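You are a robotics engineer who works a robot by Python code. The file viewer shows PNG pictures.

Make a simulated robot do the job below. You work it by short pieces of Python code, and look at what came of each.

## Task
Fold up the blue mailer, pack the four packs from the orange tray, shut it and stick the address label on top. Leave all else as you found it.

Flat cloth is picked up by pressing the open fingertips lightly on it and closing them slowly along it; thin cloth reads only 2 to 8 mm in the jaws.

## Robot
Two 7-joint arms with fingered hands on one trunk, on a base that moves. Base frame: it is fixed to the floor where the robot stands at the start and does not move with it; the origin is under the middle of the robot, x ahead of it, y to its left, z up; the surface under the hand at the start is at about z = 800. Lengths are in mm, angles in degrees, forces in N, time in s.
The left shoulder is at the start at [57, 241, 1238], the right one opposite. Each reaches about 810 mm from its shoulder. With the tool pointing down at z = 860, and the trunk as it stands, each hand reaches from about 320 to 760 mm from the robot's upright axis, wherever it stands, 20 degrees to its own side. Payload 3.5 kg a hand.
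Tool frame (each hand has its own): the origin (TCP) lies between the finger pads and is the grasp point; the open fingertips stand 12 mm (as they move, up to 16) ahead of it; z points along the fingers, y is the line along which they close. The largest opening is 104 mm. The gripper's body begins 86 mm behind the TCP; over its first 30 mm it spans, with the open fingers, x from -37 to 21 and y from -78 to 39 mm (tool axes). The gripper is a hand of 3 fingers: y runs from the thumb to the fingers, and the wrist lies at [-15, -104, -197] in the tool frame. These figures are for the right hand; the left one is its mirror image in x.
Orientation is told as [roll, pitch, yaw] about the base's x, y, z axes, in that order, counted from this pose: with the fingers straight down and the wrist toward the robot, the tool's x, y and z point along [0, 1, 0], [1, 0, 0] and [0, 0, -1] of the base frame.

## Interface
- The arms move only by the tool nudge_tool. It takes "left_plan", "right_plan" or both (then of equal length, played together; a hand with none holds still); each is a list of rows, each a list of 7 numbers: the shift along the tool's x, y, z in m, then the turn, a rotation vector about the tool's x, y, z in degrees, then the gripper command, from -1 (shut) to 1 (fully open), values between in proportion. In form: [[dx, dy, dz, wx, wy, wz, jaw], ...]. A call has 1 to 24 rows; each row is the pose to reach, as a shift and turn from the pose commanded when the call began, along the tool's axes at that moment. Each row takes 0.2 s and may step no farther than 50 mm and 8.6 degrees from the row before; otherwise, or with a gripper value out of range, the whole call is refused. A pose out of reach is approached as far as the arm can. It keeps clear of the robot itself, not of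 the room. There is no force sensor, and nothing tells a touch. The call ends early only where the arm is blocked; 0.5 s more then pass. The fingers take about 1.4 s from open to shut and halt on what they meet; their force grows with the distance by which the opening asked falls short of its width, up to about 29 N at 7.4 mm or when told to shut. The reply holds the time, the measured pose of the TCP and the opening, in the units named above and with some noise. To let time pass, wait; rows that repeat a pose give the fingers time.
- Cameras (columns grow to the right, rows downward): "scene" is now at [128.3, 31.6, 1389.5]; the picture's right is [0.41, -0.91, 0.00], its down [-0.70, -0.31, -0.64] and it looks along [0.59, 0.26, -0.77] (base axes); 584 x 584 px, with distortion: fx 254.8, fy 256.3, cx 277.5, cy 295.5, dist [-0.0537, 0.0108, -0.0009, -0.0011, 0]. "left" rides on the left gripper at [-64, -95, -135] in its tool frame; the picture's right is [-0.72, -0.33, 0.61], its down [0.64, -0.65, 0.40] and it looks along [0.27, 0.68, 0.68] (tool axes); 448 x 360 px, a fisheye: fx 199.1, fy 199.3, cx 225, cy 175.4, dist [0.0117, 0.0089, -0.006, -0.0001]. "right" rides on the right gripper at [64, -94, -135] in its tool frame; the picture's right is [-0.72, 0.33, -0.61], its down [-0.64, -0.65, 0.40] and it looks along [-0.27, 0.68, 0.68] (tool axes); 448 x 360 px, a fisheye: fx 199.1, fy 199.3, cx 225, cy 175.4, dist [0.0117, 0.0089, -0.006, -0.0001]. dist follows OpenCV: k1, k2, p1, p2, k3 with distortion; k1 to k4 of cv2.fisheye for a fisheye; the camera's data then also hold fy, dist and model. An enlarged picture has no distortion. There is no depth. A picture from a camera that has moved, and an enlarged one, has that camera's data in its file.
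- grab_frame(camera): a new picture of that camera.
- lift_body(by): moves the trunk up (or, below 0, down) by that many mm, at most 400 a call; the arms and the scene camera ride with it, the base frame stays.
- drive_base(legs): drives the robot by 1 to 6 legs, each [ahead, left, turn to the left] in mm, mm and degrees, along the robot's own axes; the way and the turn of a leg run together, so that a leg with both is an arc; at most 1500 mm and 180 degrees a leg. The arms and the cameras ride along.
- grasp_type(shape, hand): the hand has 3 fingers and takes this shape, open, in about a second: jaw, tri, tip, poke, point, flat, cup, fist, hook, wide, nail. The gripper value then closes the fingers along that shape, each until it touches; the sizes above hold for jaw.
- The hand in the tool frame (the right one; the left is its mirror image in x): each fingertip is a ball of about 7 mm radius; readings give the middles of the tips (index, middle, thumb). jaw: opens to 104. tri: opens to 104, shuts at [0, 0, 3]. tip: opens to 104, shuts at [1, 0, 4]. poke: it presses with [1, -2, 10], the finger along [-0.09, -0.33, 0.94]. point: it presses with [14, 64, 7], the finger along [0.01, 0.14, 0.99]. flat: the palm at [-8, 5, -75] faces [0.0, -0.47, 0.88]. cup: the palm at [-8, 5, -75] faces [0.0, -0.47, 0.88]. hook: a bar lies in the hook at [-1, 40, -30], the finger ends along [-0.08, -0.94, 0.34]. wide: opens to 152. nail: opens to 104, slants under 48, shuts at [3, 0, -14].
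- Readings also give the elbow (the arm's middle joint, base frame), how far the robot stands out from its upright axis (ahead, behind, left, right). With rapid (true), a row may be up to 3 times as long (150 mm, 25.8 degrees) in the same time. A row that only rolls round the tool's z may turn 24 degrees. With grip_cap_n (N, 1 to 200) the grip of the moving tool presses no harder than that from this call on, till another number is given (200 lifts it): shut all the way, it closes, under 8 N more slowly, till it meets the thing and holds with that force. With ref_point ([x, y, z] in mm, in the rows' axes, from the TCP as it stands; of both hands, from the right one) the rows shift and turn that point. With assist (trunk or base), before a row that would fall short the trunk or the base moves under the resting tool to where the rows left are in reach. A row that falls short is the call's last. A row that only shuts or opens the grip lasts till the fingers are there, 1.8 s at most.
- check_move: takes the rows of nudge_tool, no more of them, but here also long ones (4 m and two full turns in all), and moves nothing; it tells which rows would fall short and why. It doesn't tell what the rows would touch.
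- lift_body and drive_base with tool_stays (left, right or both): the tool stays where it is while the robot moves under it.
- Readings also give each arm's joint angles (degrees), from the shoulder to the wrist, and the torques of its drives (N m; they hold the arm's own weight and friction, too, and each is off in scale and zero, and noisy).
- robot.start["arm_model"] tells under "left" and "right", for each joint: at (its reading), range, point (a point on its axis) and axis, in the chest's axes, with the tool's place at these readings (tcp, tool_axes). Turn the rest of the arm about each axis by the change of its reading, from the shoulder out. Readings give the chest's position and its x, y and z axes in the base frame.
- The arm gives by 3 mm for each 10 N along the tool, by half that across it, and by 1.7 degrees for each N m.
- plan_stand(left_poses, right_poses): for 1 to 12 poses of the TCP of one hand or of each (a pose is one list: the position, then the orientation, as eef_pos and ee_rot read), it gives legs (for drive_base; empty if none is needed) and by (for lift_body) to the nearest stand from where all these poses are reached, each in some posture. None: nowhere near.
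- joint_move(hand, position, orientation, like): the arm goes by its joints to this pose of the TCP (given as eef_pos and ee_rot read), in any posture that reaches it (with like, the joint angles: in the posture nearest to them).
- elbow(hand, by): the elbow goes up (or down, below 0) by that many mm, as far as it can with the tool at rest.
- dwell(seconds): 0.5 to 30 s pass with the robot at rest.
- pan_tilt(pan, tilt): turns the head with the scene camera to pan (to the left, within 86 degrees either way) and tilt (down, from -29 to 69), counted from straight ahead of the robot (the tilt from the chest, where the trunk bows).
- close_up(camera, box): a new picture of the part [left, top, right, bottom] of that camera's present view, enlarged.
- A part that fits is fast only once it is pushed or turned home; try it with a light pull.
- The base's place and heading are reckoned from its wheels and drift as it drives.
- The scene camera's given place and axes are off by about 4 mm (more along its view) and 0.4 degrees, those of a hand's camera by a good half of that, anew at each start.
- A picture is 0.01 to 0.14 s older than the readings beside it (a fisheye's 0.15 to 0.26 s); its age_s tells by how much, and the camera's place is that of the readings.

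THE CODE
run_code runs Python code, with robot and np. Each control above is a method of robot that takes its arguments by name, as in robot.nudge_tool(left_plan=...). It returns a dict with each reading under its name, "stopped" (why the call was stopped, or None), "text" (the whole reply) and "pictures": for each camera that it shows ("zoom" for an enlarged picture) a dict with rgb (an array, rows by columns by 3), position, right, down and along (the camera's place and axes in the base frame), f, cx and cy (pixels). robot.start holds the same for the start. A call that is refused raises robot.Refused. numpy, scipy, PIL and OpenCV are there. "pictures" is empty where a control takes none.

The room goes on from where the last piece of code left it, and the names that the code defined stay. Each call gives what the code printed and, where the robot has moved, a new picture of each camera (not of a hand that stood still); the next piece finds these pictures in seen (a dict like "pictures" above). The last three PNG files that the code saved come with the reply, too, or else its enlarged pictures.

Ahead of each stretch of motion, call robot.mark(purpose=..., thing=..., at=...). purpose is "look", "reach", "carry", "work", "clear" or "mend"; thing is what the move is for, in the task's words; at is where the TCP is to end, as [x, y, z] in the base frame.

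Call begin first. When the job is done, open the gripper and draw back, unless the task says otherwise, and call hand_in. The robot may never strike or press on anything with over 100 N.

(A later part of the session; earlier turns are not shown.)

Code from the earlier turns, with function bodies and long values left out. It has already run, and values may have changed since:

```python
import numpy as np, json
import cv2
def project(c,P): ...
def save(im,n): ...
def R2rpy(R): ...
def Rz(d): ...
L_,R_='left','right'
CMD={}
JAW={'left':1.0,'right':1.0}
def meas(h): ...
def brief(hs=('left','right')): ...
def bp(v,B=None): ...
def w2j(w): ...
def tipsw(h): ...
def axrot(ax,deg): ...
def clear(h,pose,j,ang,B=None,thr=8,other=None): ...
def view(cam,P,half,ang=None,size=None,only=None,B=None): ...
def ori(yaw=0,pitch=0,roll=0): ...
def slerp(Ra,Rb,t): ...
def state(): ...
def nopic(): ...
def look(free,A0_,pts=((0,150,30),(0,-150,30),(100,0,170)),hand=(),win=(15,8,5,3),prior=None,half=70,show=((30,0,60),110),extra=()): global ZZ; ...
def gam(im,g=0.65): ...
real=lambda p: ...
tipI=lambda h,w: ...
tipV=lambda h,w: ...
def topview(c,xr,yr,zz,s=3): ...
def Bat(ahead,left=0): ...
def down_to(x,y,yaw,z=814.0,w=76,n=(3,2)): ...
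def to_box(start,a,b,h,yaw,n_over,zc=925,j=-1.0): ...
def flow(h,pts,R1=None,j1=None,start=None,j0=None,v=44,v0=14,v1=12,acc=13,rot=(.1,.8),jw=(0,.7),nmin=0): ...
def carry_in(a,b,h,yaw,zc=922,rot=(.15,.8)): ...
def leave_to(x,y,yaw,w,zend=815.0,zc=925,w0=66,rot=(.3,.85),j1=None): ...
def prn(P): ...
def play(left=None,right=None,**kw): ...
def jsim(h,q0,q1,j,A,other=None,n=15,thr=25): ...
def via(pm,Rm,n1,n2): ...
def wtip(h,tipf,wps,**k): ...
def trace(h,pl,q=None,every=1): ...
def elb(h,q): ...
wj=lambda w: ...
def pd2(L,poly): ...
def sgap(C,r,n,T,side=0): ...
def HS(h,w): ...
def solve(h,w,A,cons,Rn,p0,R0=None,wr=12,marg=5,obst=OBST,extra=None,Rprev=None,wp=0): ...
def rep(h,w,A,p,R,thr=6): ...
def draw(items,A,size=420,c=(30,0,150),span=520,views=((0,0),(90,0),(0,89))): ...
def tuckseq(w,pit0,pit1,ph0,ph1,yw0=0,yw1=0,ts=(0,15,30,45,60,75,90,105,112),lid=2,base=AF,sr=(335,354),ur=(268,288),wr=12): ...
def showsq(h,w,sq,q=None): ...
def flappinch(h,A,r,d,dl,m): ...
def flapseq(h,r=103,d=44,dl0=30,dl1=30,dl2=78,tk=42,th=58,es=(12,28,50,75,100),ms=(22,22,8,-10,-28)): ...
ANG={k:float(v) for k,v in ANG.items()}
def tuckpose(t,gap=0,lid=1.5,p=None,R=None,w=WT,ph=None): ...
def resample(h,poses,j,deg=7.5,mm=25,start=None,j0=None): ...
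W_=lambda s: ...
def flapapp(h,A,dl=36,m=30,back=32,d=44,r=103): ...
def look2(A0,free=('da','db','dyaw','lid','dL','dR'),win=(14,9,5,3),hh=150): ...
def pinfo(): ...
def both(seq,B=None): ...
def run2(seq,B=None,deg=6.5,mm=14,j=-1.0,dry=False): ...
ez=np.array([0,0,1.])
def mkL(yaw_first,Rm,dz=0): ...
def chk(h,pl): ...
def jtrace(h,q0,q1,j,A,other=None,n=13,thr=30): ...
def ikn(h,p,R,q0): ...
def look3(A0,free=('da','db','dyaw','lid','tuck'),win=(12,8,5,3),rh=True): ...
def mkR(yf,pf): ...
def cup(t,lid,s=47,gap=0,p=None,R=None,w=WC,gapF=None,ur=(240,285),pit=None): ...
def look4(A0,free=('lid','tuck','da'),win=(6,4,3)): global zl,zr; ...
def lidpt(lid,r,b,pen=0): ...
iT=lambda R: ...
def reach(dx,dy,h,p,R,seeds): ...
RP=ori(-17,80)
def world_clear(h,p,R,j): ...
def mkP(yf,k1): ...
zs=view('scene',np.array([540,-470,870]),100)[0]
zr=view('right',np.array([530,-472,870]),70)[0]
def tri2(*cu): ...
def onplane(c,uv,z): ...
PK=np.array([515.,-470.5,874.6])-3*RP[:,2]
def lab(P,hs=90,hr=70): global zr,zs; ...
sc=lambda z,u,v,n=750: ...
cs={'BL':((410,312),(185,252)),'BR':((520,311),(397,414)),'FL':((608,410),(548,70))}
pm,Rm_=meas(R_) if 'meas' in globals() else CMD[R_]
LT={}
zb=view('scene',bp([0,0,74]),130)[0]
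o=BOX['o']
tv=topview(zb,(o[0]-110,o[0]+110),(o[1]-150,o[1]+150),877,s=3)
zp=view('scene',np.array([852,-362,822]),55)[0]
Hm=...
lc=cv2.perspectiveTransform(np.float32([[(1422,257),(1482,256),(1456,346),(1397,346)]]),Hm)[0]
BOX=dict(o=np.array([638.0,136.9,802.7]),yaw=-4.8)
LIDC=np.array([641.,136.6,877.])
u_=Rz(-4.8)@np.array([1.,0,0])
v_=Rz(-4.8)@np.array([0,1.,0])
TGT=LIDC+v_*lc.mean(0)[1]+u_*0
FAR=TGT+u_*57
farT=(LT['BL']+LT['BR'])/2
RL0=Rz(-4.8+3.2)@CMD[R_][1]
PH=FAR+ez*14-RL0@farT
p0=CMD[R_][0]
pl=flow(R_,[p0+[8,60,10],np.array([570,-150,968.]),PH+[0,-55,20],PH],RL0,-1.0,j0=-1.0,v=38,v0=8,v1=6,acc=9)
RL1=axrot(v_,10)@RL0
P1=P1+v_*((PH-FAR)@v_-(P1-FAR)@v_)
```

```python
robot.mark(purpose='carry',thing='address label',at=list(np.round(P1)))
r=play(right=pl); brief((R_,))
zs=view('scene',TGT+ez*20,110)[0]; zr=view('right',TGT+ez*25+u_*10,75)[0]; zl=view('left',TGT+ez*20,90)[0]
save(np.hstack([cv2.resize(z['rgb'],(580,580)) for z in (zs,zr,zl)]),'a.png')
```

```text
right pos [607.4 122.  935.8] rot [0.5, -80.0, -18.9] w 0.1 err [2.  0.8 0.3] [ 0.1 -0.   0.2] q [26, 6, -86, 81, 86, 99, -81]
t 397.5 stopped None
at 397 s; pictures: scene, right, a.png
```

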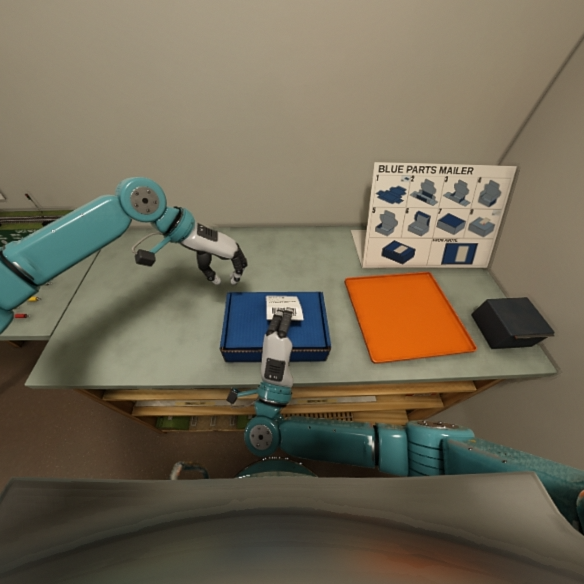

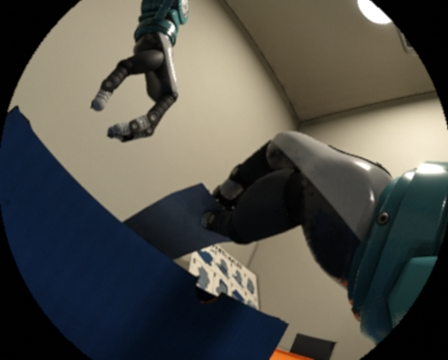

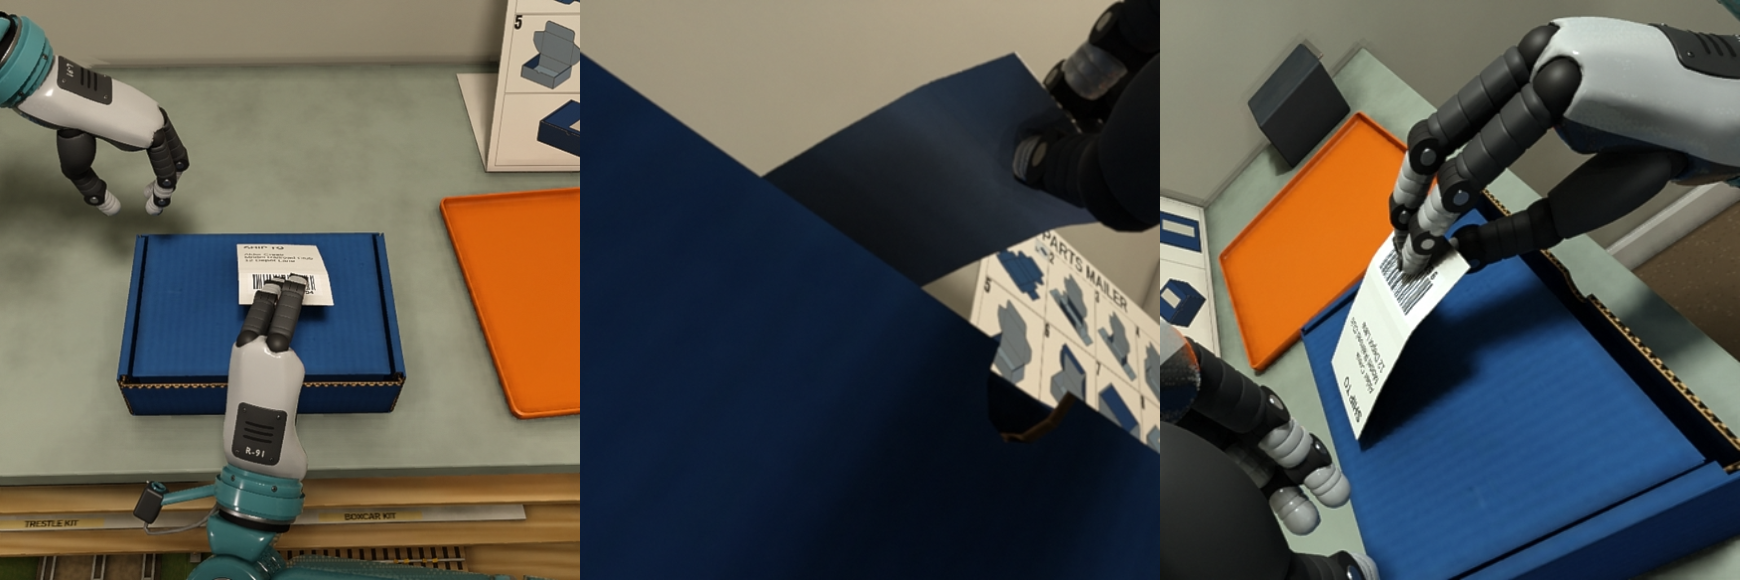

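```python
zs=view('scene',TGT+ez*15,60)[0]; zl=view('left',TGT+ez*15+u_*20,55)[0]
save(np.hstack([cv2.resize(z['rgb'],(800,800)) for z in (zs,zl)]),'a.png')
```

```text
at 397 s; pictures: a.png
```

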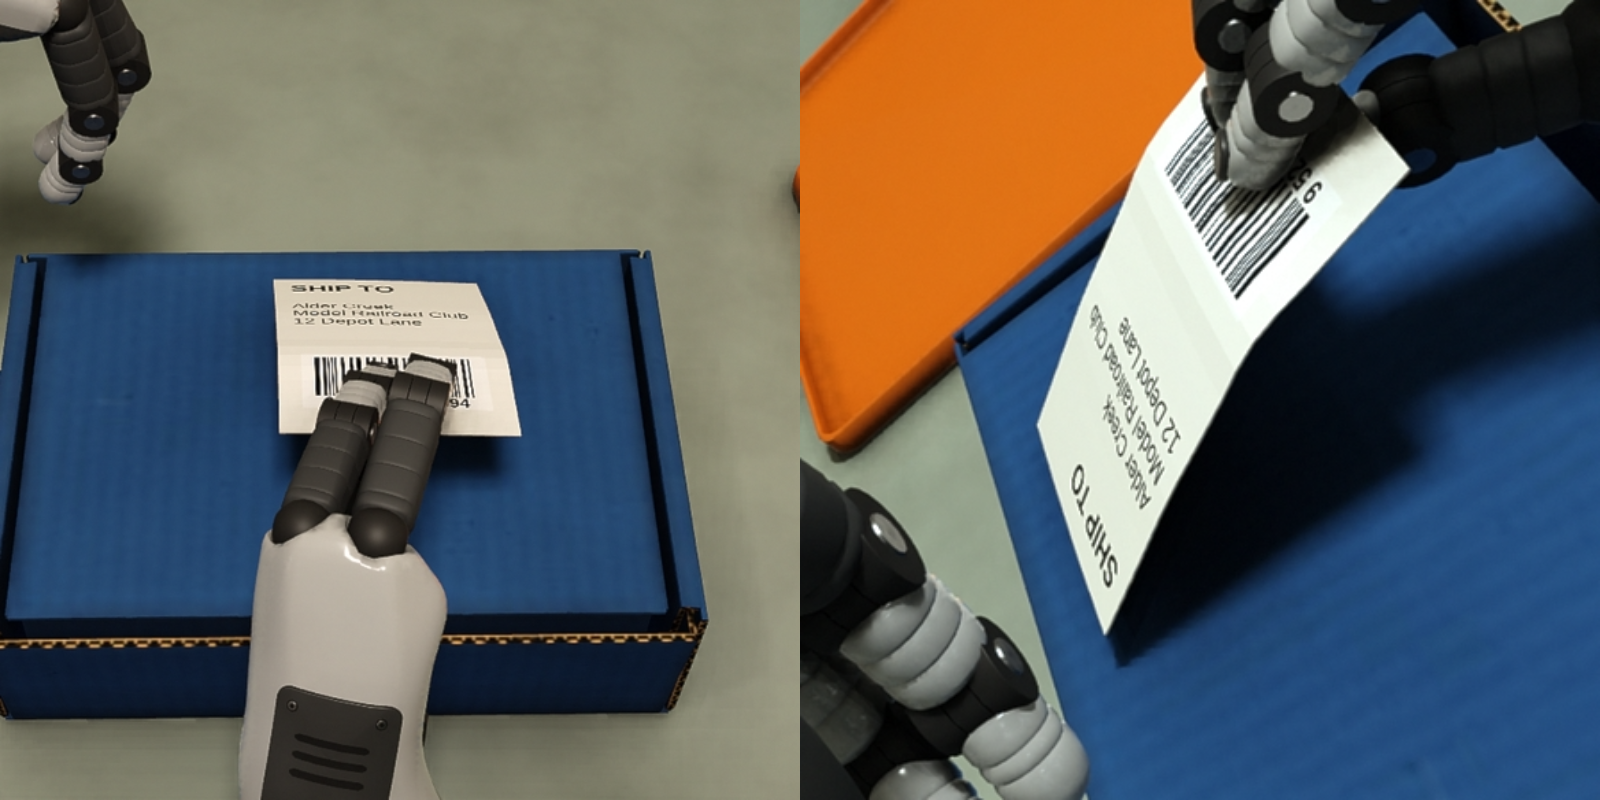

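```python
def lid_uv(P): d=P-LIDC; return np.round([d@u_,d@v_,d[2]],1)
for k,a,b in (('BL',(274,279),(306,634)),('BR',(476,283),(237,424)),('FL',(279,434),(609,169)),('lidBR',(622,251),(168,352)),('kinkL',(277,349),(452,342))):
    P,res=tri2((zs,sc(zs,*a,800)),(zl,sc(zl,*b,800))); print(k,P,res,lid_uv(P))
print('pinch',lid_uv(meas(R_)[0]+3*meas(R_)[1][:,2]))
print('lid corners',[lid_uv(onplane(zs,sc(zs,*uv,800),z)) for uv,z in (((46,256),877),((622,251),877),((8,617),874),((668,613),874))])
```

```text
BL [695.7 154.  892.4] [0.9, 0.9] [53.1 21.9 15.4]
BR [691.   79.2 887. ] [1.0, 1.0] [ 54.6 -53.   10. ]
FL [597.4 157.2 941.8] [1.7, 1.7] [-45.2  16.9  64.8]
lidBR [705.6  20.4 877.7] [1.2, 1.2] [  74.1 -110.4    0.7]
kinkL [634.2 156.  933.9] [0.6, 0.6] [-8.4 18.8 56.9]
pinch [-29.4 -18.1  58.3]
lid corners [array([ 75.9, 110.4,   0. ]), array([  76.2, -111. ,    0. ]), array([-74.2, 108.8,  -3. ]), array([ -75.1, -109.7,   -3. ])]
at 397 s; pictures: none, as the robot has not moved
```

```python
LP=lambda u,v,h: LIDC+u_*u+v_*v+ez*h
pc,Rc=CMD[R_]; pm,Rm_=meas(R_); eo=pm-pc; print(eo.round(1))
Ra=Rz(-.8)@axrot(u_,-3.5)@Rc; Rb=axrot(v_,4)@Ra; Rd=axrot(v_,9)@Ra
tc=lambda P,R:P-3*R[:,2]-eo*.6
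plR=[(tc(LP(-28,-18.3,54),slerp(Rc,Ra,.7)),slerp(Rc,Ra,.7),-1.),(tc(LP(-27,-18.3,49),Ra),Ra,-1.),(tc(LP(-27.3,-18.3,44),Ra),Ra,-1.),(tc(LP(-31,-18.3,37),Rb),Rb,-1.),(tc(LP(-34,-18.3,31),Rd),Rd,-1.),(tc(LP(-35,-18.3,28.5),Rd),Rd,-1.)]
for p,R,j in plR: print(lid_uv(p),clear(R_,(p,R),j,ANG,thr=14))
WL=36; RLp=Rz(-4.8)@ori(-90,-1.5)
plL=flow(L_,[LP(47,40,72),LP(45,-19,38)],RLp,w2j(WL),v0=12,v1=10,rot=(0,1),nmin=6)
print(len(plL),[clear(L_,(p,R),j,ANG,thr=25,other=plR[-1]) for p,R,j in plL])
r=play(plL,plR); brief((L_,R_))
def lab2():
    global zs,zl
    zs=view('scene',TGT+ez*10,70)[0]; zl=view('left',TGT+ez*5+u_*5,65)[0]
    save(np.hstack([cv2.resize(z['rgb'],(800,800)) for z in (zs,zl)]),'a.png')
lab2()
```

```text
[2.  0.8 0.3]
[-32.  -18.1  54.3] []
[-31.  -18.1  49.3] []
[-31.3 -18.1  44.3] ['front:th 10']
[-35.  -18.1  37.5] ['front:th 9', 'lid:th 13', 'tuck:th 14']
[-37.9 -18.1  31.7] ['front:th 8', 'lid:th 11', 'tuck:th 11']
[-38.9 -18.1  29.2] ['front:th 6', 'lid:th 8', 'tuck:th 9']
6 [[], [], [], [], [], []]
left pos [683.1 113.  915.4] rot [-0.3, 1.6, -94.7] w 35.0 err [-1.2 -0.9  0.4] [0.1 0.3 0.1] q [71, 14, -71, 71, 86, -65, -42]
right pos [601.4 122.1 905.3] rot [-17.8, -71.3, -1.9] w 0.1 err [ 0.7  0.3 -0.9] [-0.  -0.  -0.1] q [25, 7, -86, 84, 92, 96, -86]
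t 399.0 stopped None
at 399 s; pictures: scene, right, left, a.png
```

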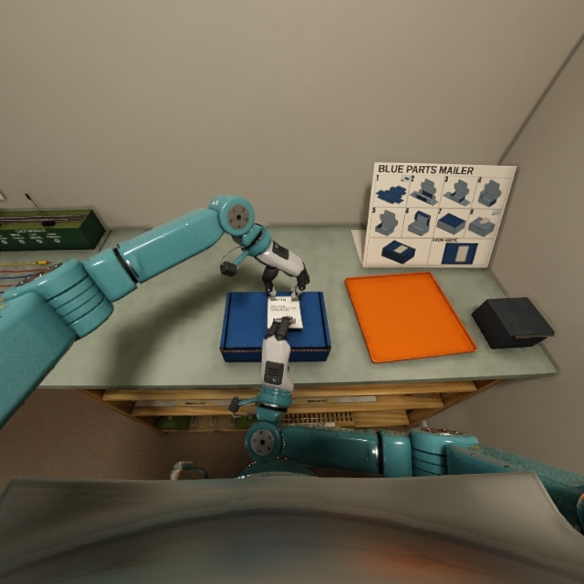

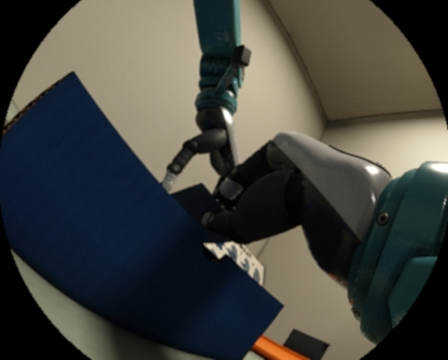

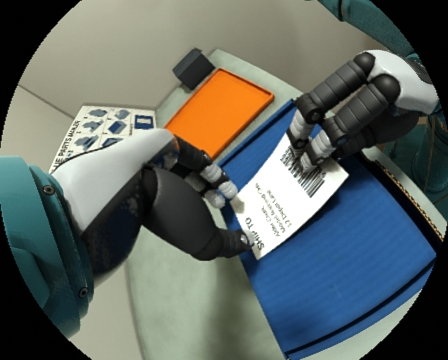

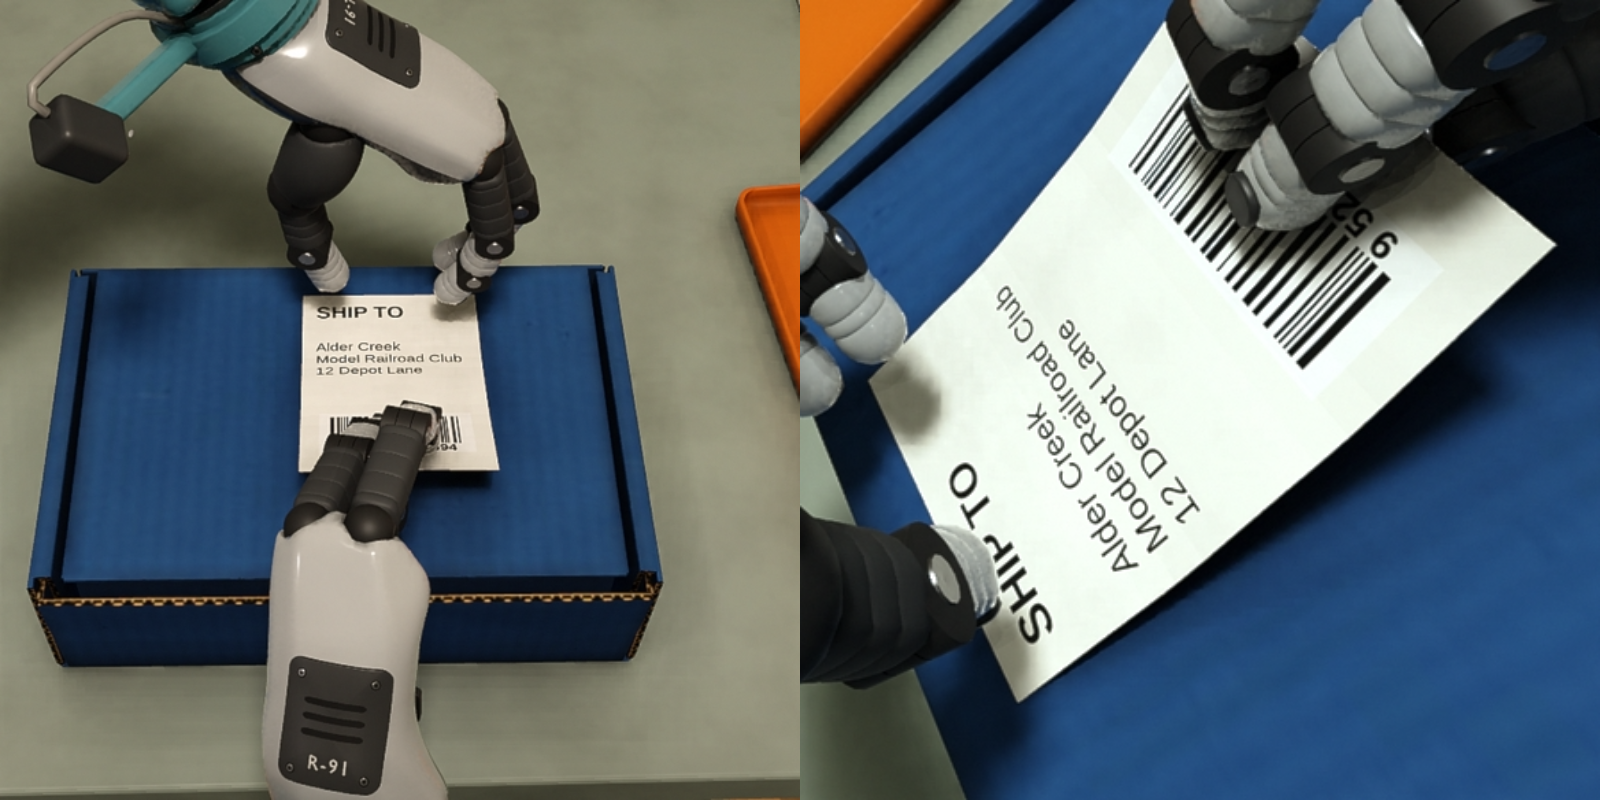

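```python
for k,a,b in (('BL',(303,296),(219,701)),('BR',(474,294),(69,379)),('FL',(299,470),(756,244))):
    P,res=tri2((zs,sc(zs,*a,800)),(zl,sc(zl,*b,800))); print(k,res,lid_uv(P))
print([lid_uv(onplane(zs,sc(zs,*uv,800),z)) for uv,z in (((303,296),877),((474,294),877),((299,470),909),((499,470),909))])
print('lid corners',[lid_uv(onplane(zs,sc(zs,*uv,800),z)) for uv,z in (((96,269),877),((590,266),877),((62,580),874),((627,576),874))])
print('L tips',[lid_uv(t) for t in tipsw(L_)])
```

```text
BL [0.6, 0.6] [54.1 17.3  9.1]
BR [0.3, 0.3] [ 55.7 -57.    6.3]
FL [1.0, 1.0] [-48.9  16.6  35.8]
[array([60.5, 17.9,  0. ]), array([ 60.9, -57.9,   0. ]), array([-47.2,  17.5,  32. ]), array([-48. , -58.3,  32. ])]
lid corners [array([ 76.8, 111. ,   0. ]), array([  76.3, -111.1,    0. ]), array([-74.4, 109.7,  -3. ]), array([ -75.3, -108.9,   -3. ])]
L tips [array([ 38.6, -45. ,  34. ]), array([ 55. , -45.4,  33.7]), array([42.8,  5. , 36.2])]
at 399 s; pictures: none, as the robot has not moved
```

```python
robot.mark(purpose='work',thing='address label: press its far end on the lid',at=list(np.round(LP(45,-19.5,8))))
pR,RR=CMD[R_]; jl=JAW[L_]
plL=[(LP(45.5,-19.5,h),RLp,jl) for h in (26,16,11,8)]
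plR=[(pR,RR,-1.),(pR+u_*.5,RR,-1.),(pR+u_*1.5,RR,-1.),(pR+u_*2,RR,-1.)]
r=play(plL,plR); print('L',(meas(L_)[0]-CMD[L_][0]).round(1),[lid_uv(t) for t in tipsw(L_)]); state()
lab2()
```

```text
L [-0.7 -0.9  3.9] [array([ 38.9, -44.2,   7.5]), array([ 56.4, -44.1,   8.1]), array([43.7,  5.7,  9.5])]
left tcp [ 47.9 -20.5  86.2] err [-0.6 -0.9  3.9] w 35.7 F [ 0.9 -0.5 -9.7] tips [[42, -44, 82], [59, -44, 82], [47, 6, 84]] q [68, 13, -72, 68, 85, -63, -45]
right tcp [-33.3 -18.6 103.9] err [ 0.6 -0.5  0.4] w 0.1 F [-2.1  0.3 -0.2] tips [[-27, -14, 107], [-30, -31, 109], [-33, -19, 98]] q [25, 7, -85, 84, 92, 96, -86]
t 400.3 None
at 400 s; pictures: scene, left, a.png
```

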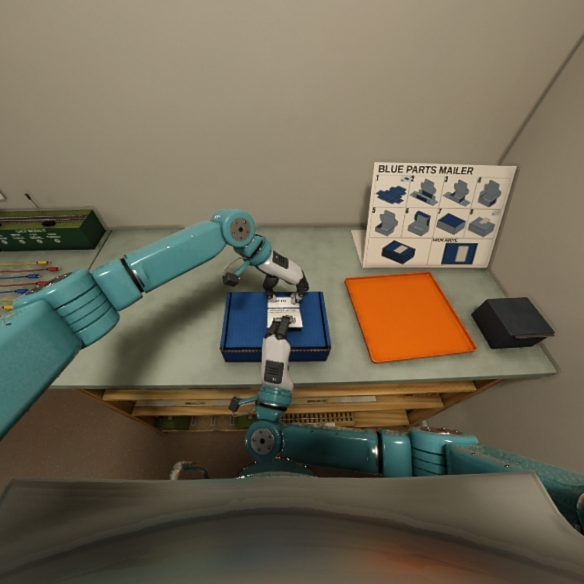

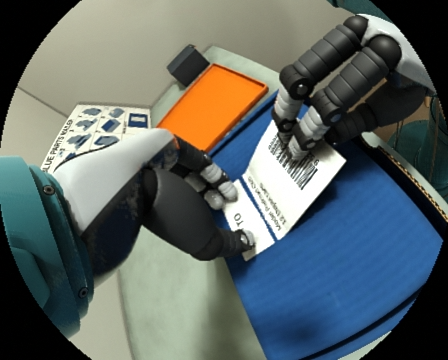

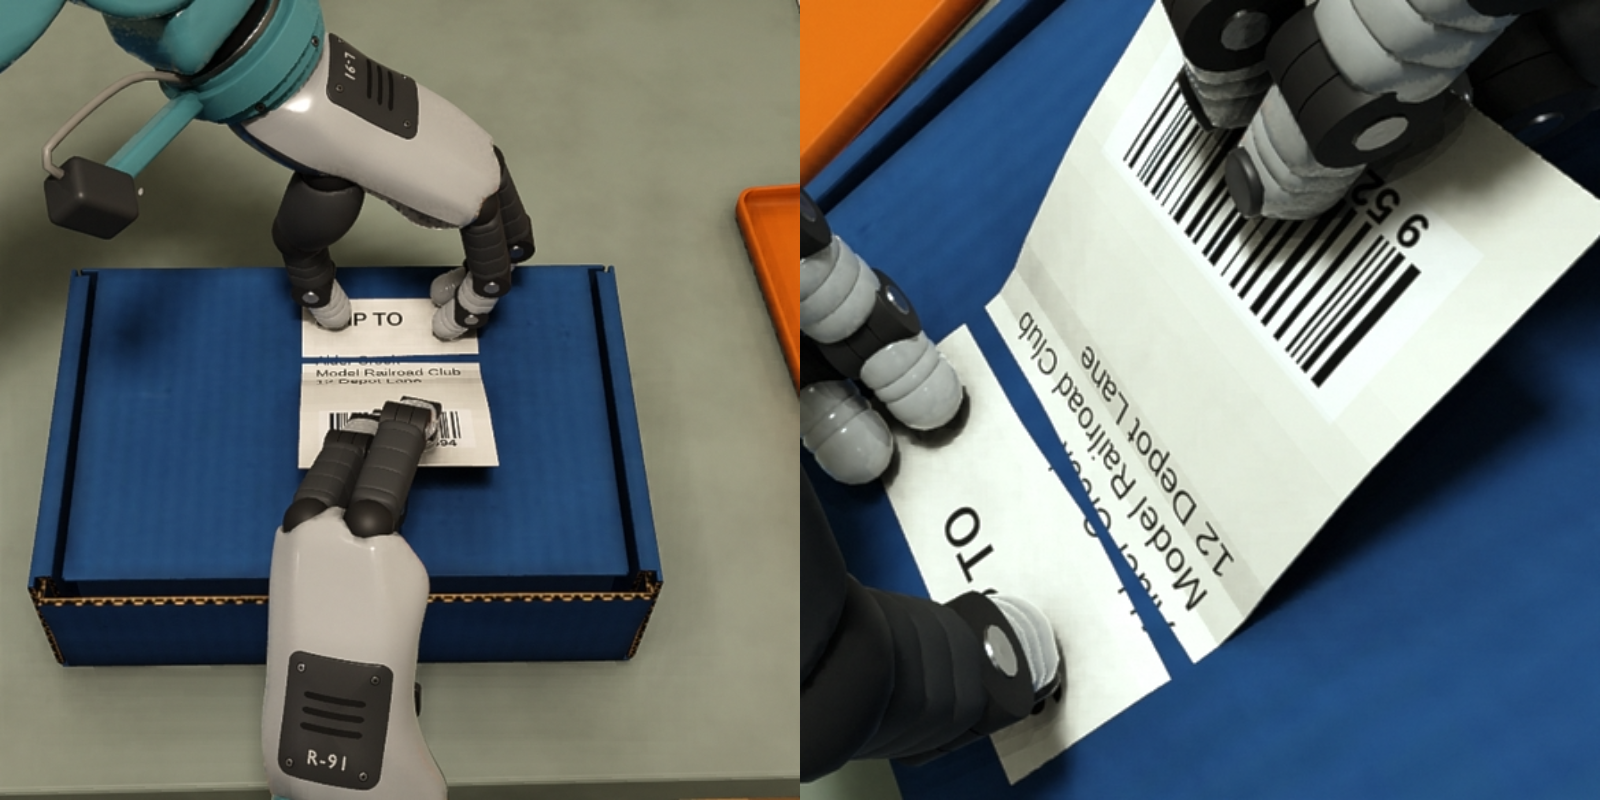

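```python
pR,RR=CMD[R_]; zt=RR[:,2]
bk=-u_*np.cos(np.radians(8))+ez*np.sin(np.radians(8))
plR=[(pR,RR,w2j(9)),(pR+bk*7,RR,w2j(11)),(pR+bk*19,RR,w2j(13)),(pR+bk*34,RR,w2j(16)),(pR+bk*48-v_*10+ez*4,RR,w2j(20))]
for p,R,j in plR: print(lid_uv(p),clear(R_,(p,R),j,ANG,thr=14))
robot.mark(purpose='clear',thing='address label (right hand lets go)',at=list(np.round(plR[-1][0])))
r=play(right=plR); brief((R_,))
lab2()
```

```text
[-36.9 -18.1  29.2] ['front:th 3', 'lid:th 6', 'tuck:th 6']
[-43.8 -18.1  30.2] ['front:th 5', 'lid:th 6', 'tuck:th 7']
[-55.7 -18.1  31.9] ['front:th 7', 'lid:th 10', 'tuck:th 11']
[-70.6 -18.1  34. ] ['front:th 9', 'lid:thTip 13']
[-84.4 -28.1  39.9] []
right pos [554.6 114.2 917.1] rot [-17.8, -71.2, -1.7] w 20.2 err [ 0.1 -1.5  0.2] [-0.   0.1  0.1] q [18, 10, -85, 92, 85, 97, -91]
t 402.6 stopped None
at 403 s; pictures: scene, right, a.png
```

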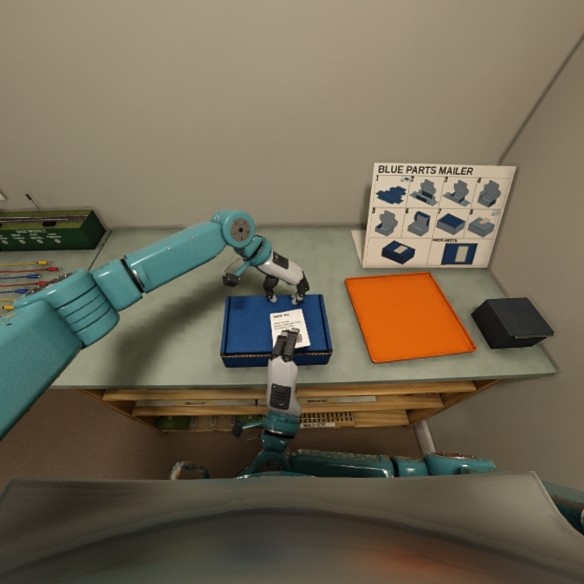

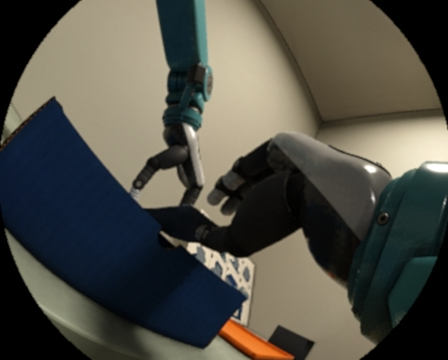

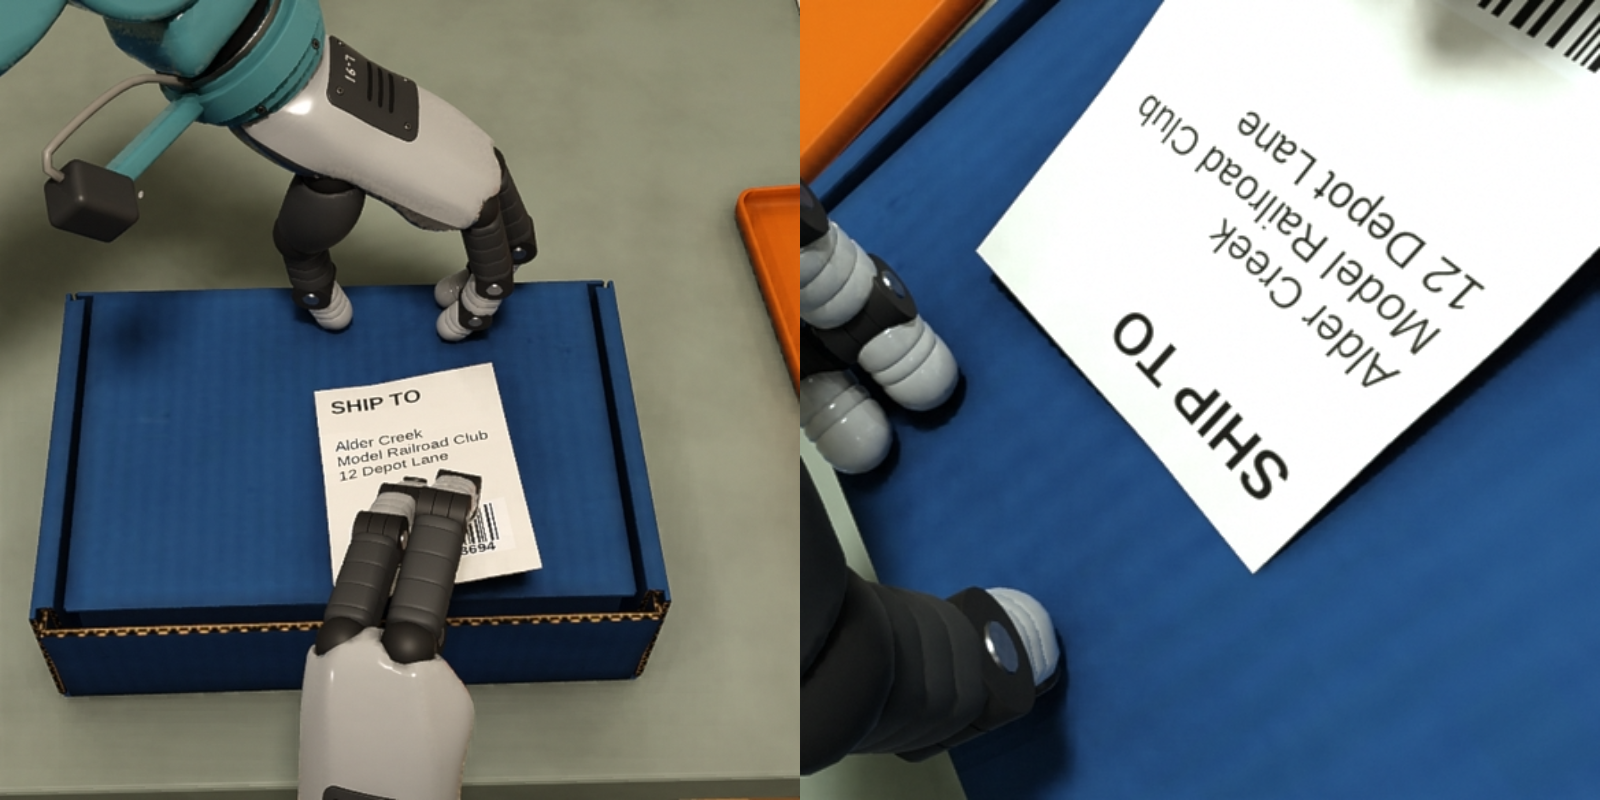

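```python
tp=tipsw(R_); print([lid_uv(t) for t in tp])
za=view('right',tp[2]+ez*5+u_*10,40)[0]; zb=view('left',tp[2]+ez*5+u_*20,55)[0]; zc=view('scene',tp[2]+u_*20,50)[0]
save(gam(np.hstack([cv2.resize(z['rgb'],(580,580)) for z in (za,zb,zc)])),'a.png')
print(r['text'])
```

```text
[array([-73.7, -24.5,  54.3]), array([-77.9, -41. ,  56.4]), array([-87.8, -32.2,  19.8])]
t: 402.6
left_eef_pos: [683.2, 111.1, 888.7]
left_ee_rot: [0.0, 0.8, -94.8]
left_grip_width: 36.9
left_shape: jaw
left_fingertips: [[-5.9, 25.5, 4.7], [11.1, 24.6, 4.8], [-1.1, -26.1, 2.8]]
left_joint angles: [67.9, 12.7, -71.5, 68.0, 85.2, -62.6, -45.0]
left_joint torques: [10.1, 0.97, 2.77, 0.63, -0.82, 0.09, 0.01]
left_elbow: [534.1, 426.0, 1102.6]
right_eef_pos: [554.6, 114.2, 917.1]
right_ee_rot: [-17.8, -71.2, -1.7]
right_grip_width: 20.2
right_shape: jaw
right_fingertips: [[6.0, 16.9, 4.0], [-11.2, 17.3, 3.7], [-1.4, -20.4, 3.6]]
right_joint angles: [18.1, 10.4, -85.2, 92.1, 84.8, 97.0, -90.9]
right_joint torques: [5.33, -2.95, 0.77, 5.15, -1.05, 0.02, 0.07]
right_elbow: [278.3, -96.1, 940.2]
right joints allow a turn about the tool's z of: [40.0, -70.0]
trunk travel left (down, up): [-331.0, 423.0]
robot x, y, heading: [180.5, 177.7, -5.1]
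stands out: [572.0, 240.0, 354.0, 322.0]
chest position: [217.0, 174.7, 1238.2]
chest axes: [[0.9908, -0.0888, -0.1025], [0.0893, 0.996, -0.0001], [0.1021, -0.0091, 0.9947]]
head pan, tilt: [0.0, 52.1]
at 403 s; pictures: a.png
```

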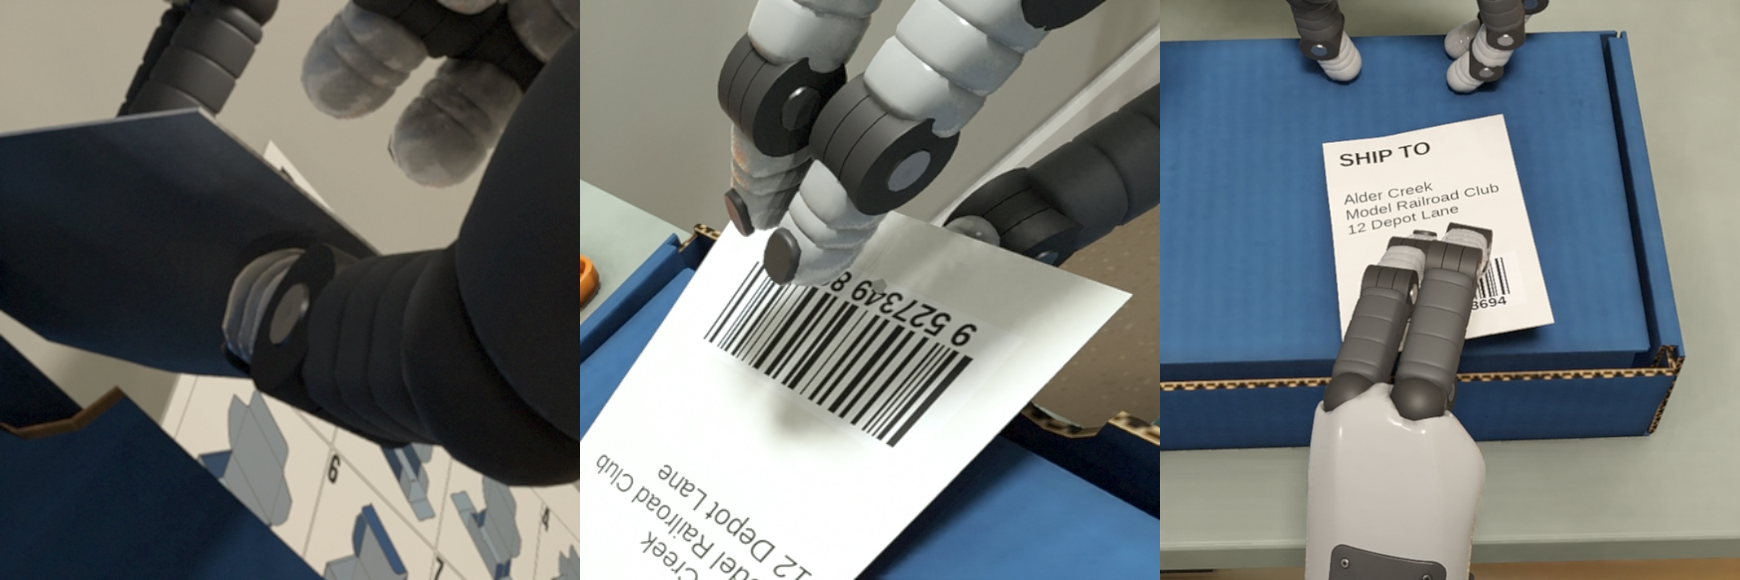

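```python
za=view('right',tp[2]+ez*5,24)[0]; zb=view('left',tp[2]+ez*7,24)[0]; zc=view('right',tp[2]+u_*25+ez*3,70)[0]
def g2(im,g=.5): return (255*(im/255.)**g).astype(np.uint8)
save(np.hstack([cv2.resize(g2(za['rgb'],.45),(580,580),interpolation=cv2.INTER_CUBIC),cv2.resize(zb['rgb'],(580,580),interpolation=cv2.INTER_CUBIC),cv2.resize(g2(zc['rgb'],.45),(580,580),interpolation=cv2.INTER_CUBIC)]),'a.png')
print(project(za,tp[2:3])*580/448,project(zb,tp[2:3])*580/448)
```

```text
[[220.04816089 362.98544663]] [[296.63086175 343.13749398]]
at 403 s; pictures: a.png
```

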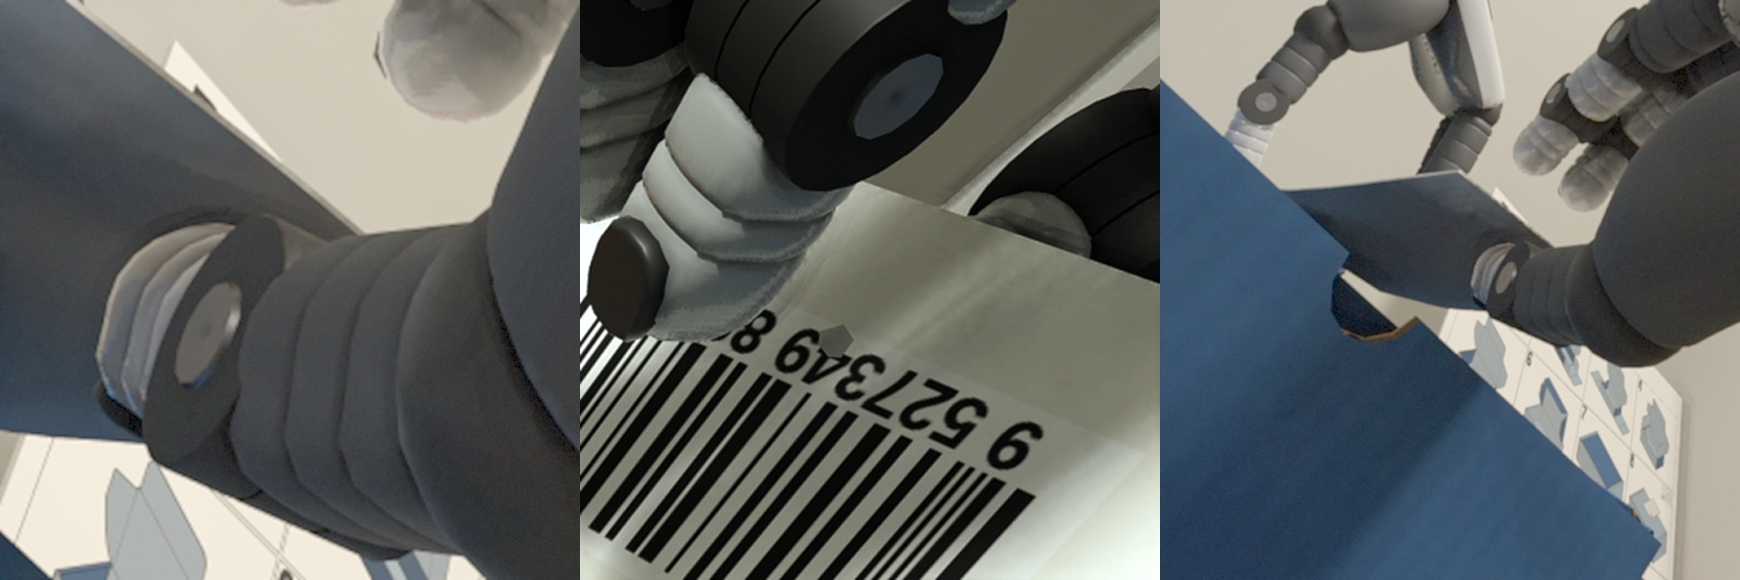

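```python
cn=[onplane(zs,sc(zs,*uv,800),z) for uv,z in (((91,295),877),((588,283),877),((67,611),874),((635,594),874))]; print([lid_uv(c) for c in cn])
print('far corners',[lid_uv(onplane(zs,sc(zs,*uv,800),878)) for uv in ((315,390),(493,363))])
robot.mark(purpose='mend',thing='address label: take it up again',at=list(np.round(LP(-70,-30,62))))
pR,RR=CMD[R_]; R80=axrot(v_,-9)@RR
pl=[(pR-RR[:,1]*4,RR,w2j(8)),(pR-RR[:,1]*8,RR,w2j(1)),(pR-RR[:,1]*8,RR,-1.)]
r=play(right=pl,grip_cap_n=6); print(r['right_fingertips'])
p1=CMD[R_][0]
pl=[(p1+ez*8+u_*2,slerp(RR,R80,.3),-1.),(p1+ez*20+u_*8,slerp(RR,R80,.7),-1.),(p1+ez*33+u_*16,R80,-1.)]
r=play(right=pl); brief((R_,)); print(r['right_fingertips'],lid_uv(meas(R_)[0]))
def lab2(P=None,hs=70,hl=75):
    global zs,zl
    P=TGT+ez*10 if P is None else P
    zs=view('scene',P,hs)[0]; zl=view('left',P,hl)[0]
    save(np.hstack([cv2.resize(z['rgb'],(800,800)) for z in (zs,zl)]),'a.png')
lab2(LP(-22,-22,25))
```

```text
[array([ 62.2, 112.1,   0. ]), array([  66.8, -109.3,    0. ]), array([-87.6, 106.7,  -3. ]), array([ -83. , -111.1,   -3. ])]
far corners [array([10. , 12.5,  1. ]), array([ 23. , -63.6,   1. ])]
[[6.5, 4.2, 4.3], [-11.8, 6.0, 2.9], [-0.7, -6.7, 3.3]]
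right pos [567.5 112.6 941.5] rot [-21.0, -80.3, 1.3] w 0.0 err [-0.4 -1.8 -0.8] [-0.1 -0.1  0. ] q [21, 10, -85, 88, 79, 98, -87]
t 405.4 stopped None
[[6.0, 2.4, 4.0], [-10.9, 4.6, 3.3], [0.3, -8.5, 2.9]] [-71.2 -30.1  64.5]
at 405 s; pictures: scene, right, a.png
```

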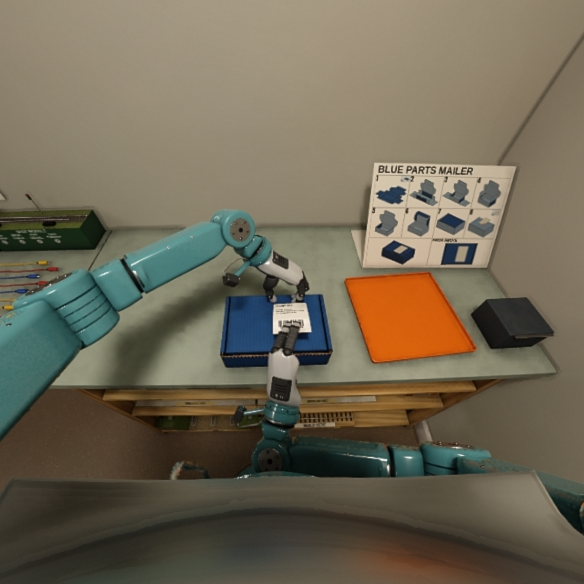

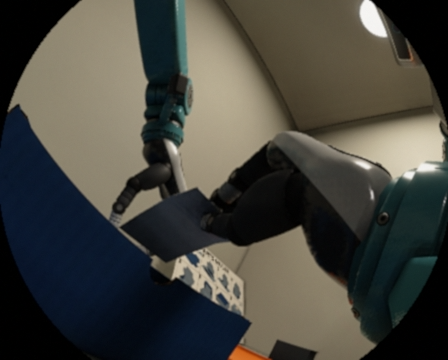

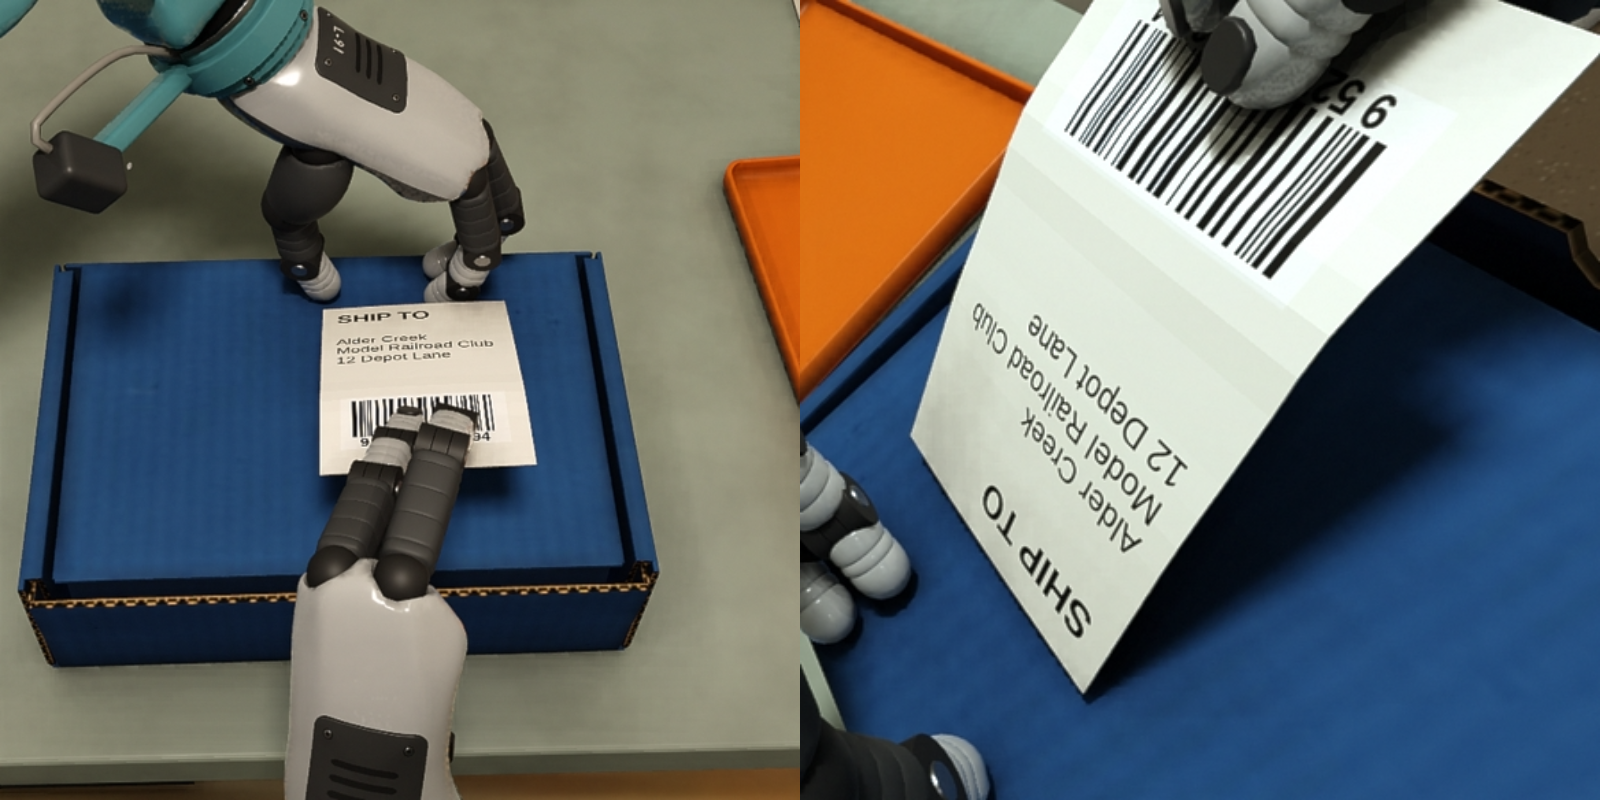

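```python
LIDC=LP(-11.3,-.4,0); yl=-4.8+1.2; u_=Rz(yl)@np.array([1.,0,0]); v_=Rz(yl)@np.array([0,1.,0])
BOX=dict(o=np.r_[(LIDC-u_*3)[:2],802.7],yaw=yl); TGT=LP(.5,-19.3,0)
for k,a,b in (('BL',(323,309),(285,694)),('BR',(504,301),(112,434)),('FL',(320,475),(803,38)),('kinkL',(321,385),(519,350))):
    P,res=tri2((zs,sc(zs,*a,800)),(zl,sc(zl,*b,800))); print(k,res,lid_uv(P))
print([lid_uv(onplane(zs,sc(zs,*uv,800),z)) for uv,z in (((320,475),944),((537,465),944))])
print('lid corners',[lid_uv(onplane(zs,sc(zs,*uv,800),z)) for uv,z in (((80,265),877),((577,254),877),((54,582),874),((623,568),874))])
pm,Rm_=meas(R_); print('pinch',lid_uv(pm+3*Rm_[:,2]),[lid_uv(t) for t in tipsw(R_)],(pm-CMD[R_][0]).round(1))
```

```text
BL [5.3, 5.3] [26.4  7.3 24.9]
BR [6.8, 6.8] [ 29.6 -69.   19.1]
FL [0.1, 0.1] [-67.3   6.9  61.7]
kinkL [2.8, 2.8] [-28.1   7.7  56. ]
[array([-70.2,   6.9,  67. ]), array([-68.6, -68.9,  67. ])]
lid corners [array([ 76.8, 110.9,   0. ]), array([  76.1, -111. ,    0. ]), array([-73.9, 109.3,  -3. ]), array([ -75.1, -109. ,   -3. ])]
pinch [-57.7 -29.2  64. ] [array([-54.7, -23.7,  65.9]), array([-59.6, -39.7,  69.2]), array([-59.1, -29. ,  55.6])] [-0.4 -1.8 -0.8]
at 405 s; pictures: none, as the robot has not moved
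```

```python
lab2(LP(-12,-28,30),60,90)
```

```text
at 405 s; pictures: a.png
```

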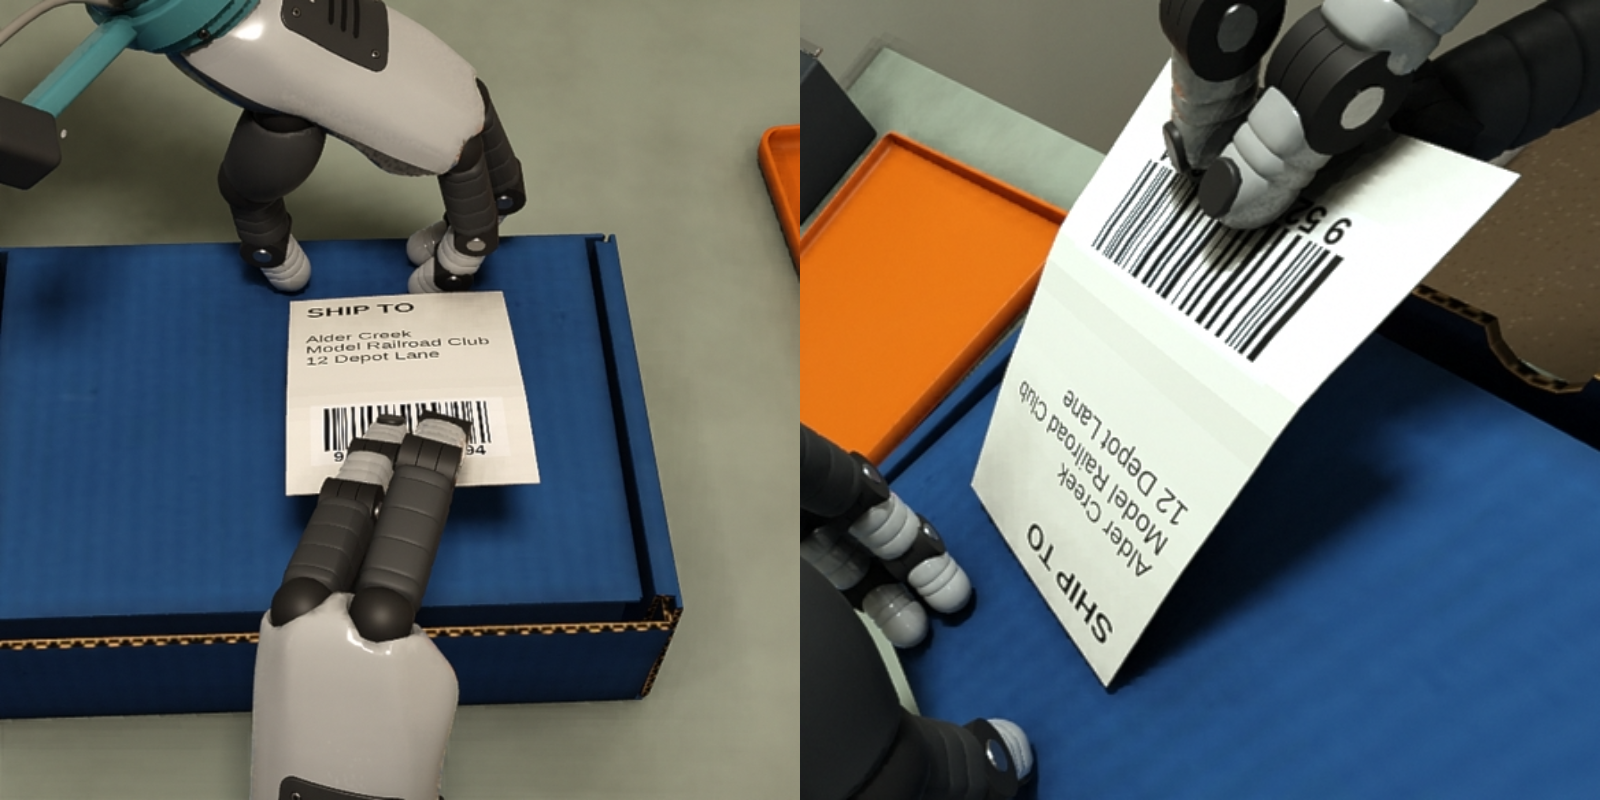

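```python
for k,a,b in (('BL',(289,300),(308,688)),('BR',(503,292),(172,486)),('FL',(286,495),(720,175))):
    P,res=tri2((zs,sc(zs,*a,800)),(zl,sc(zl,*b,800))); print(k,res,lid_uv(P),[lid_uv(onplane(zl,sc(zl,*b,800),z)) for z in (878,888)],[lid_uv(onplane(zs,sc(zs,*a,800),z)) for z in (878,888)])
zr=view('right',LP(-15,-30,35),65)[0]
save(cv2.resize(g2(zr['rgb'],.6),(800,800)),'a.png')
print([lid_uv(t) for t in tipsw(L_)],project(zl,tipsw(L_))*800/448)
```

```text
BL [5.4, 5.4] [26.3  7.6 25.5] [array([28.1,  1.1,  1. ]), array([25.8,  5.7, 11. ])] [array([48.9,  3.8,  1. ]), array([41.7,  4. , 11. ])]
BR [6.8, 6.8] [ 30.3 -69.7  17.8] [array([ 28.5, -79.9,   1. ]), array([ 26.1, -69.7,  11. ])] [array([ 50.2, -75.9,   1. ]), array([ 42.9, -74.3,  11. ])]
FL [0.4, 0.4] [-67.4   7.3  61.6] [array([-111.9,  -34.9,    1. ]), array([-104.6,  -27.9,   11. ])] [array([-33.1,   6.9,   1. ]), array([-38.7,   6.8,  11. ])]
[array([ 48.1, -47.4,   7.9]), array([ 65.6, -47.4,   6.6]), array([54.7,  3.5,  9.4])] [[152.7946264  587.93724251]
 [112.80997328 626.94088081]
 [209.87131765 754.68006192]]
at 405 s; pictures: a.png
```

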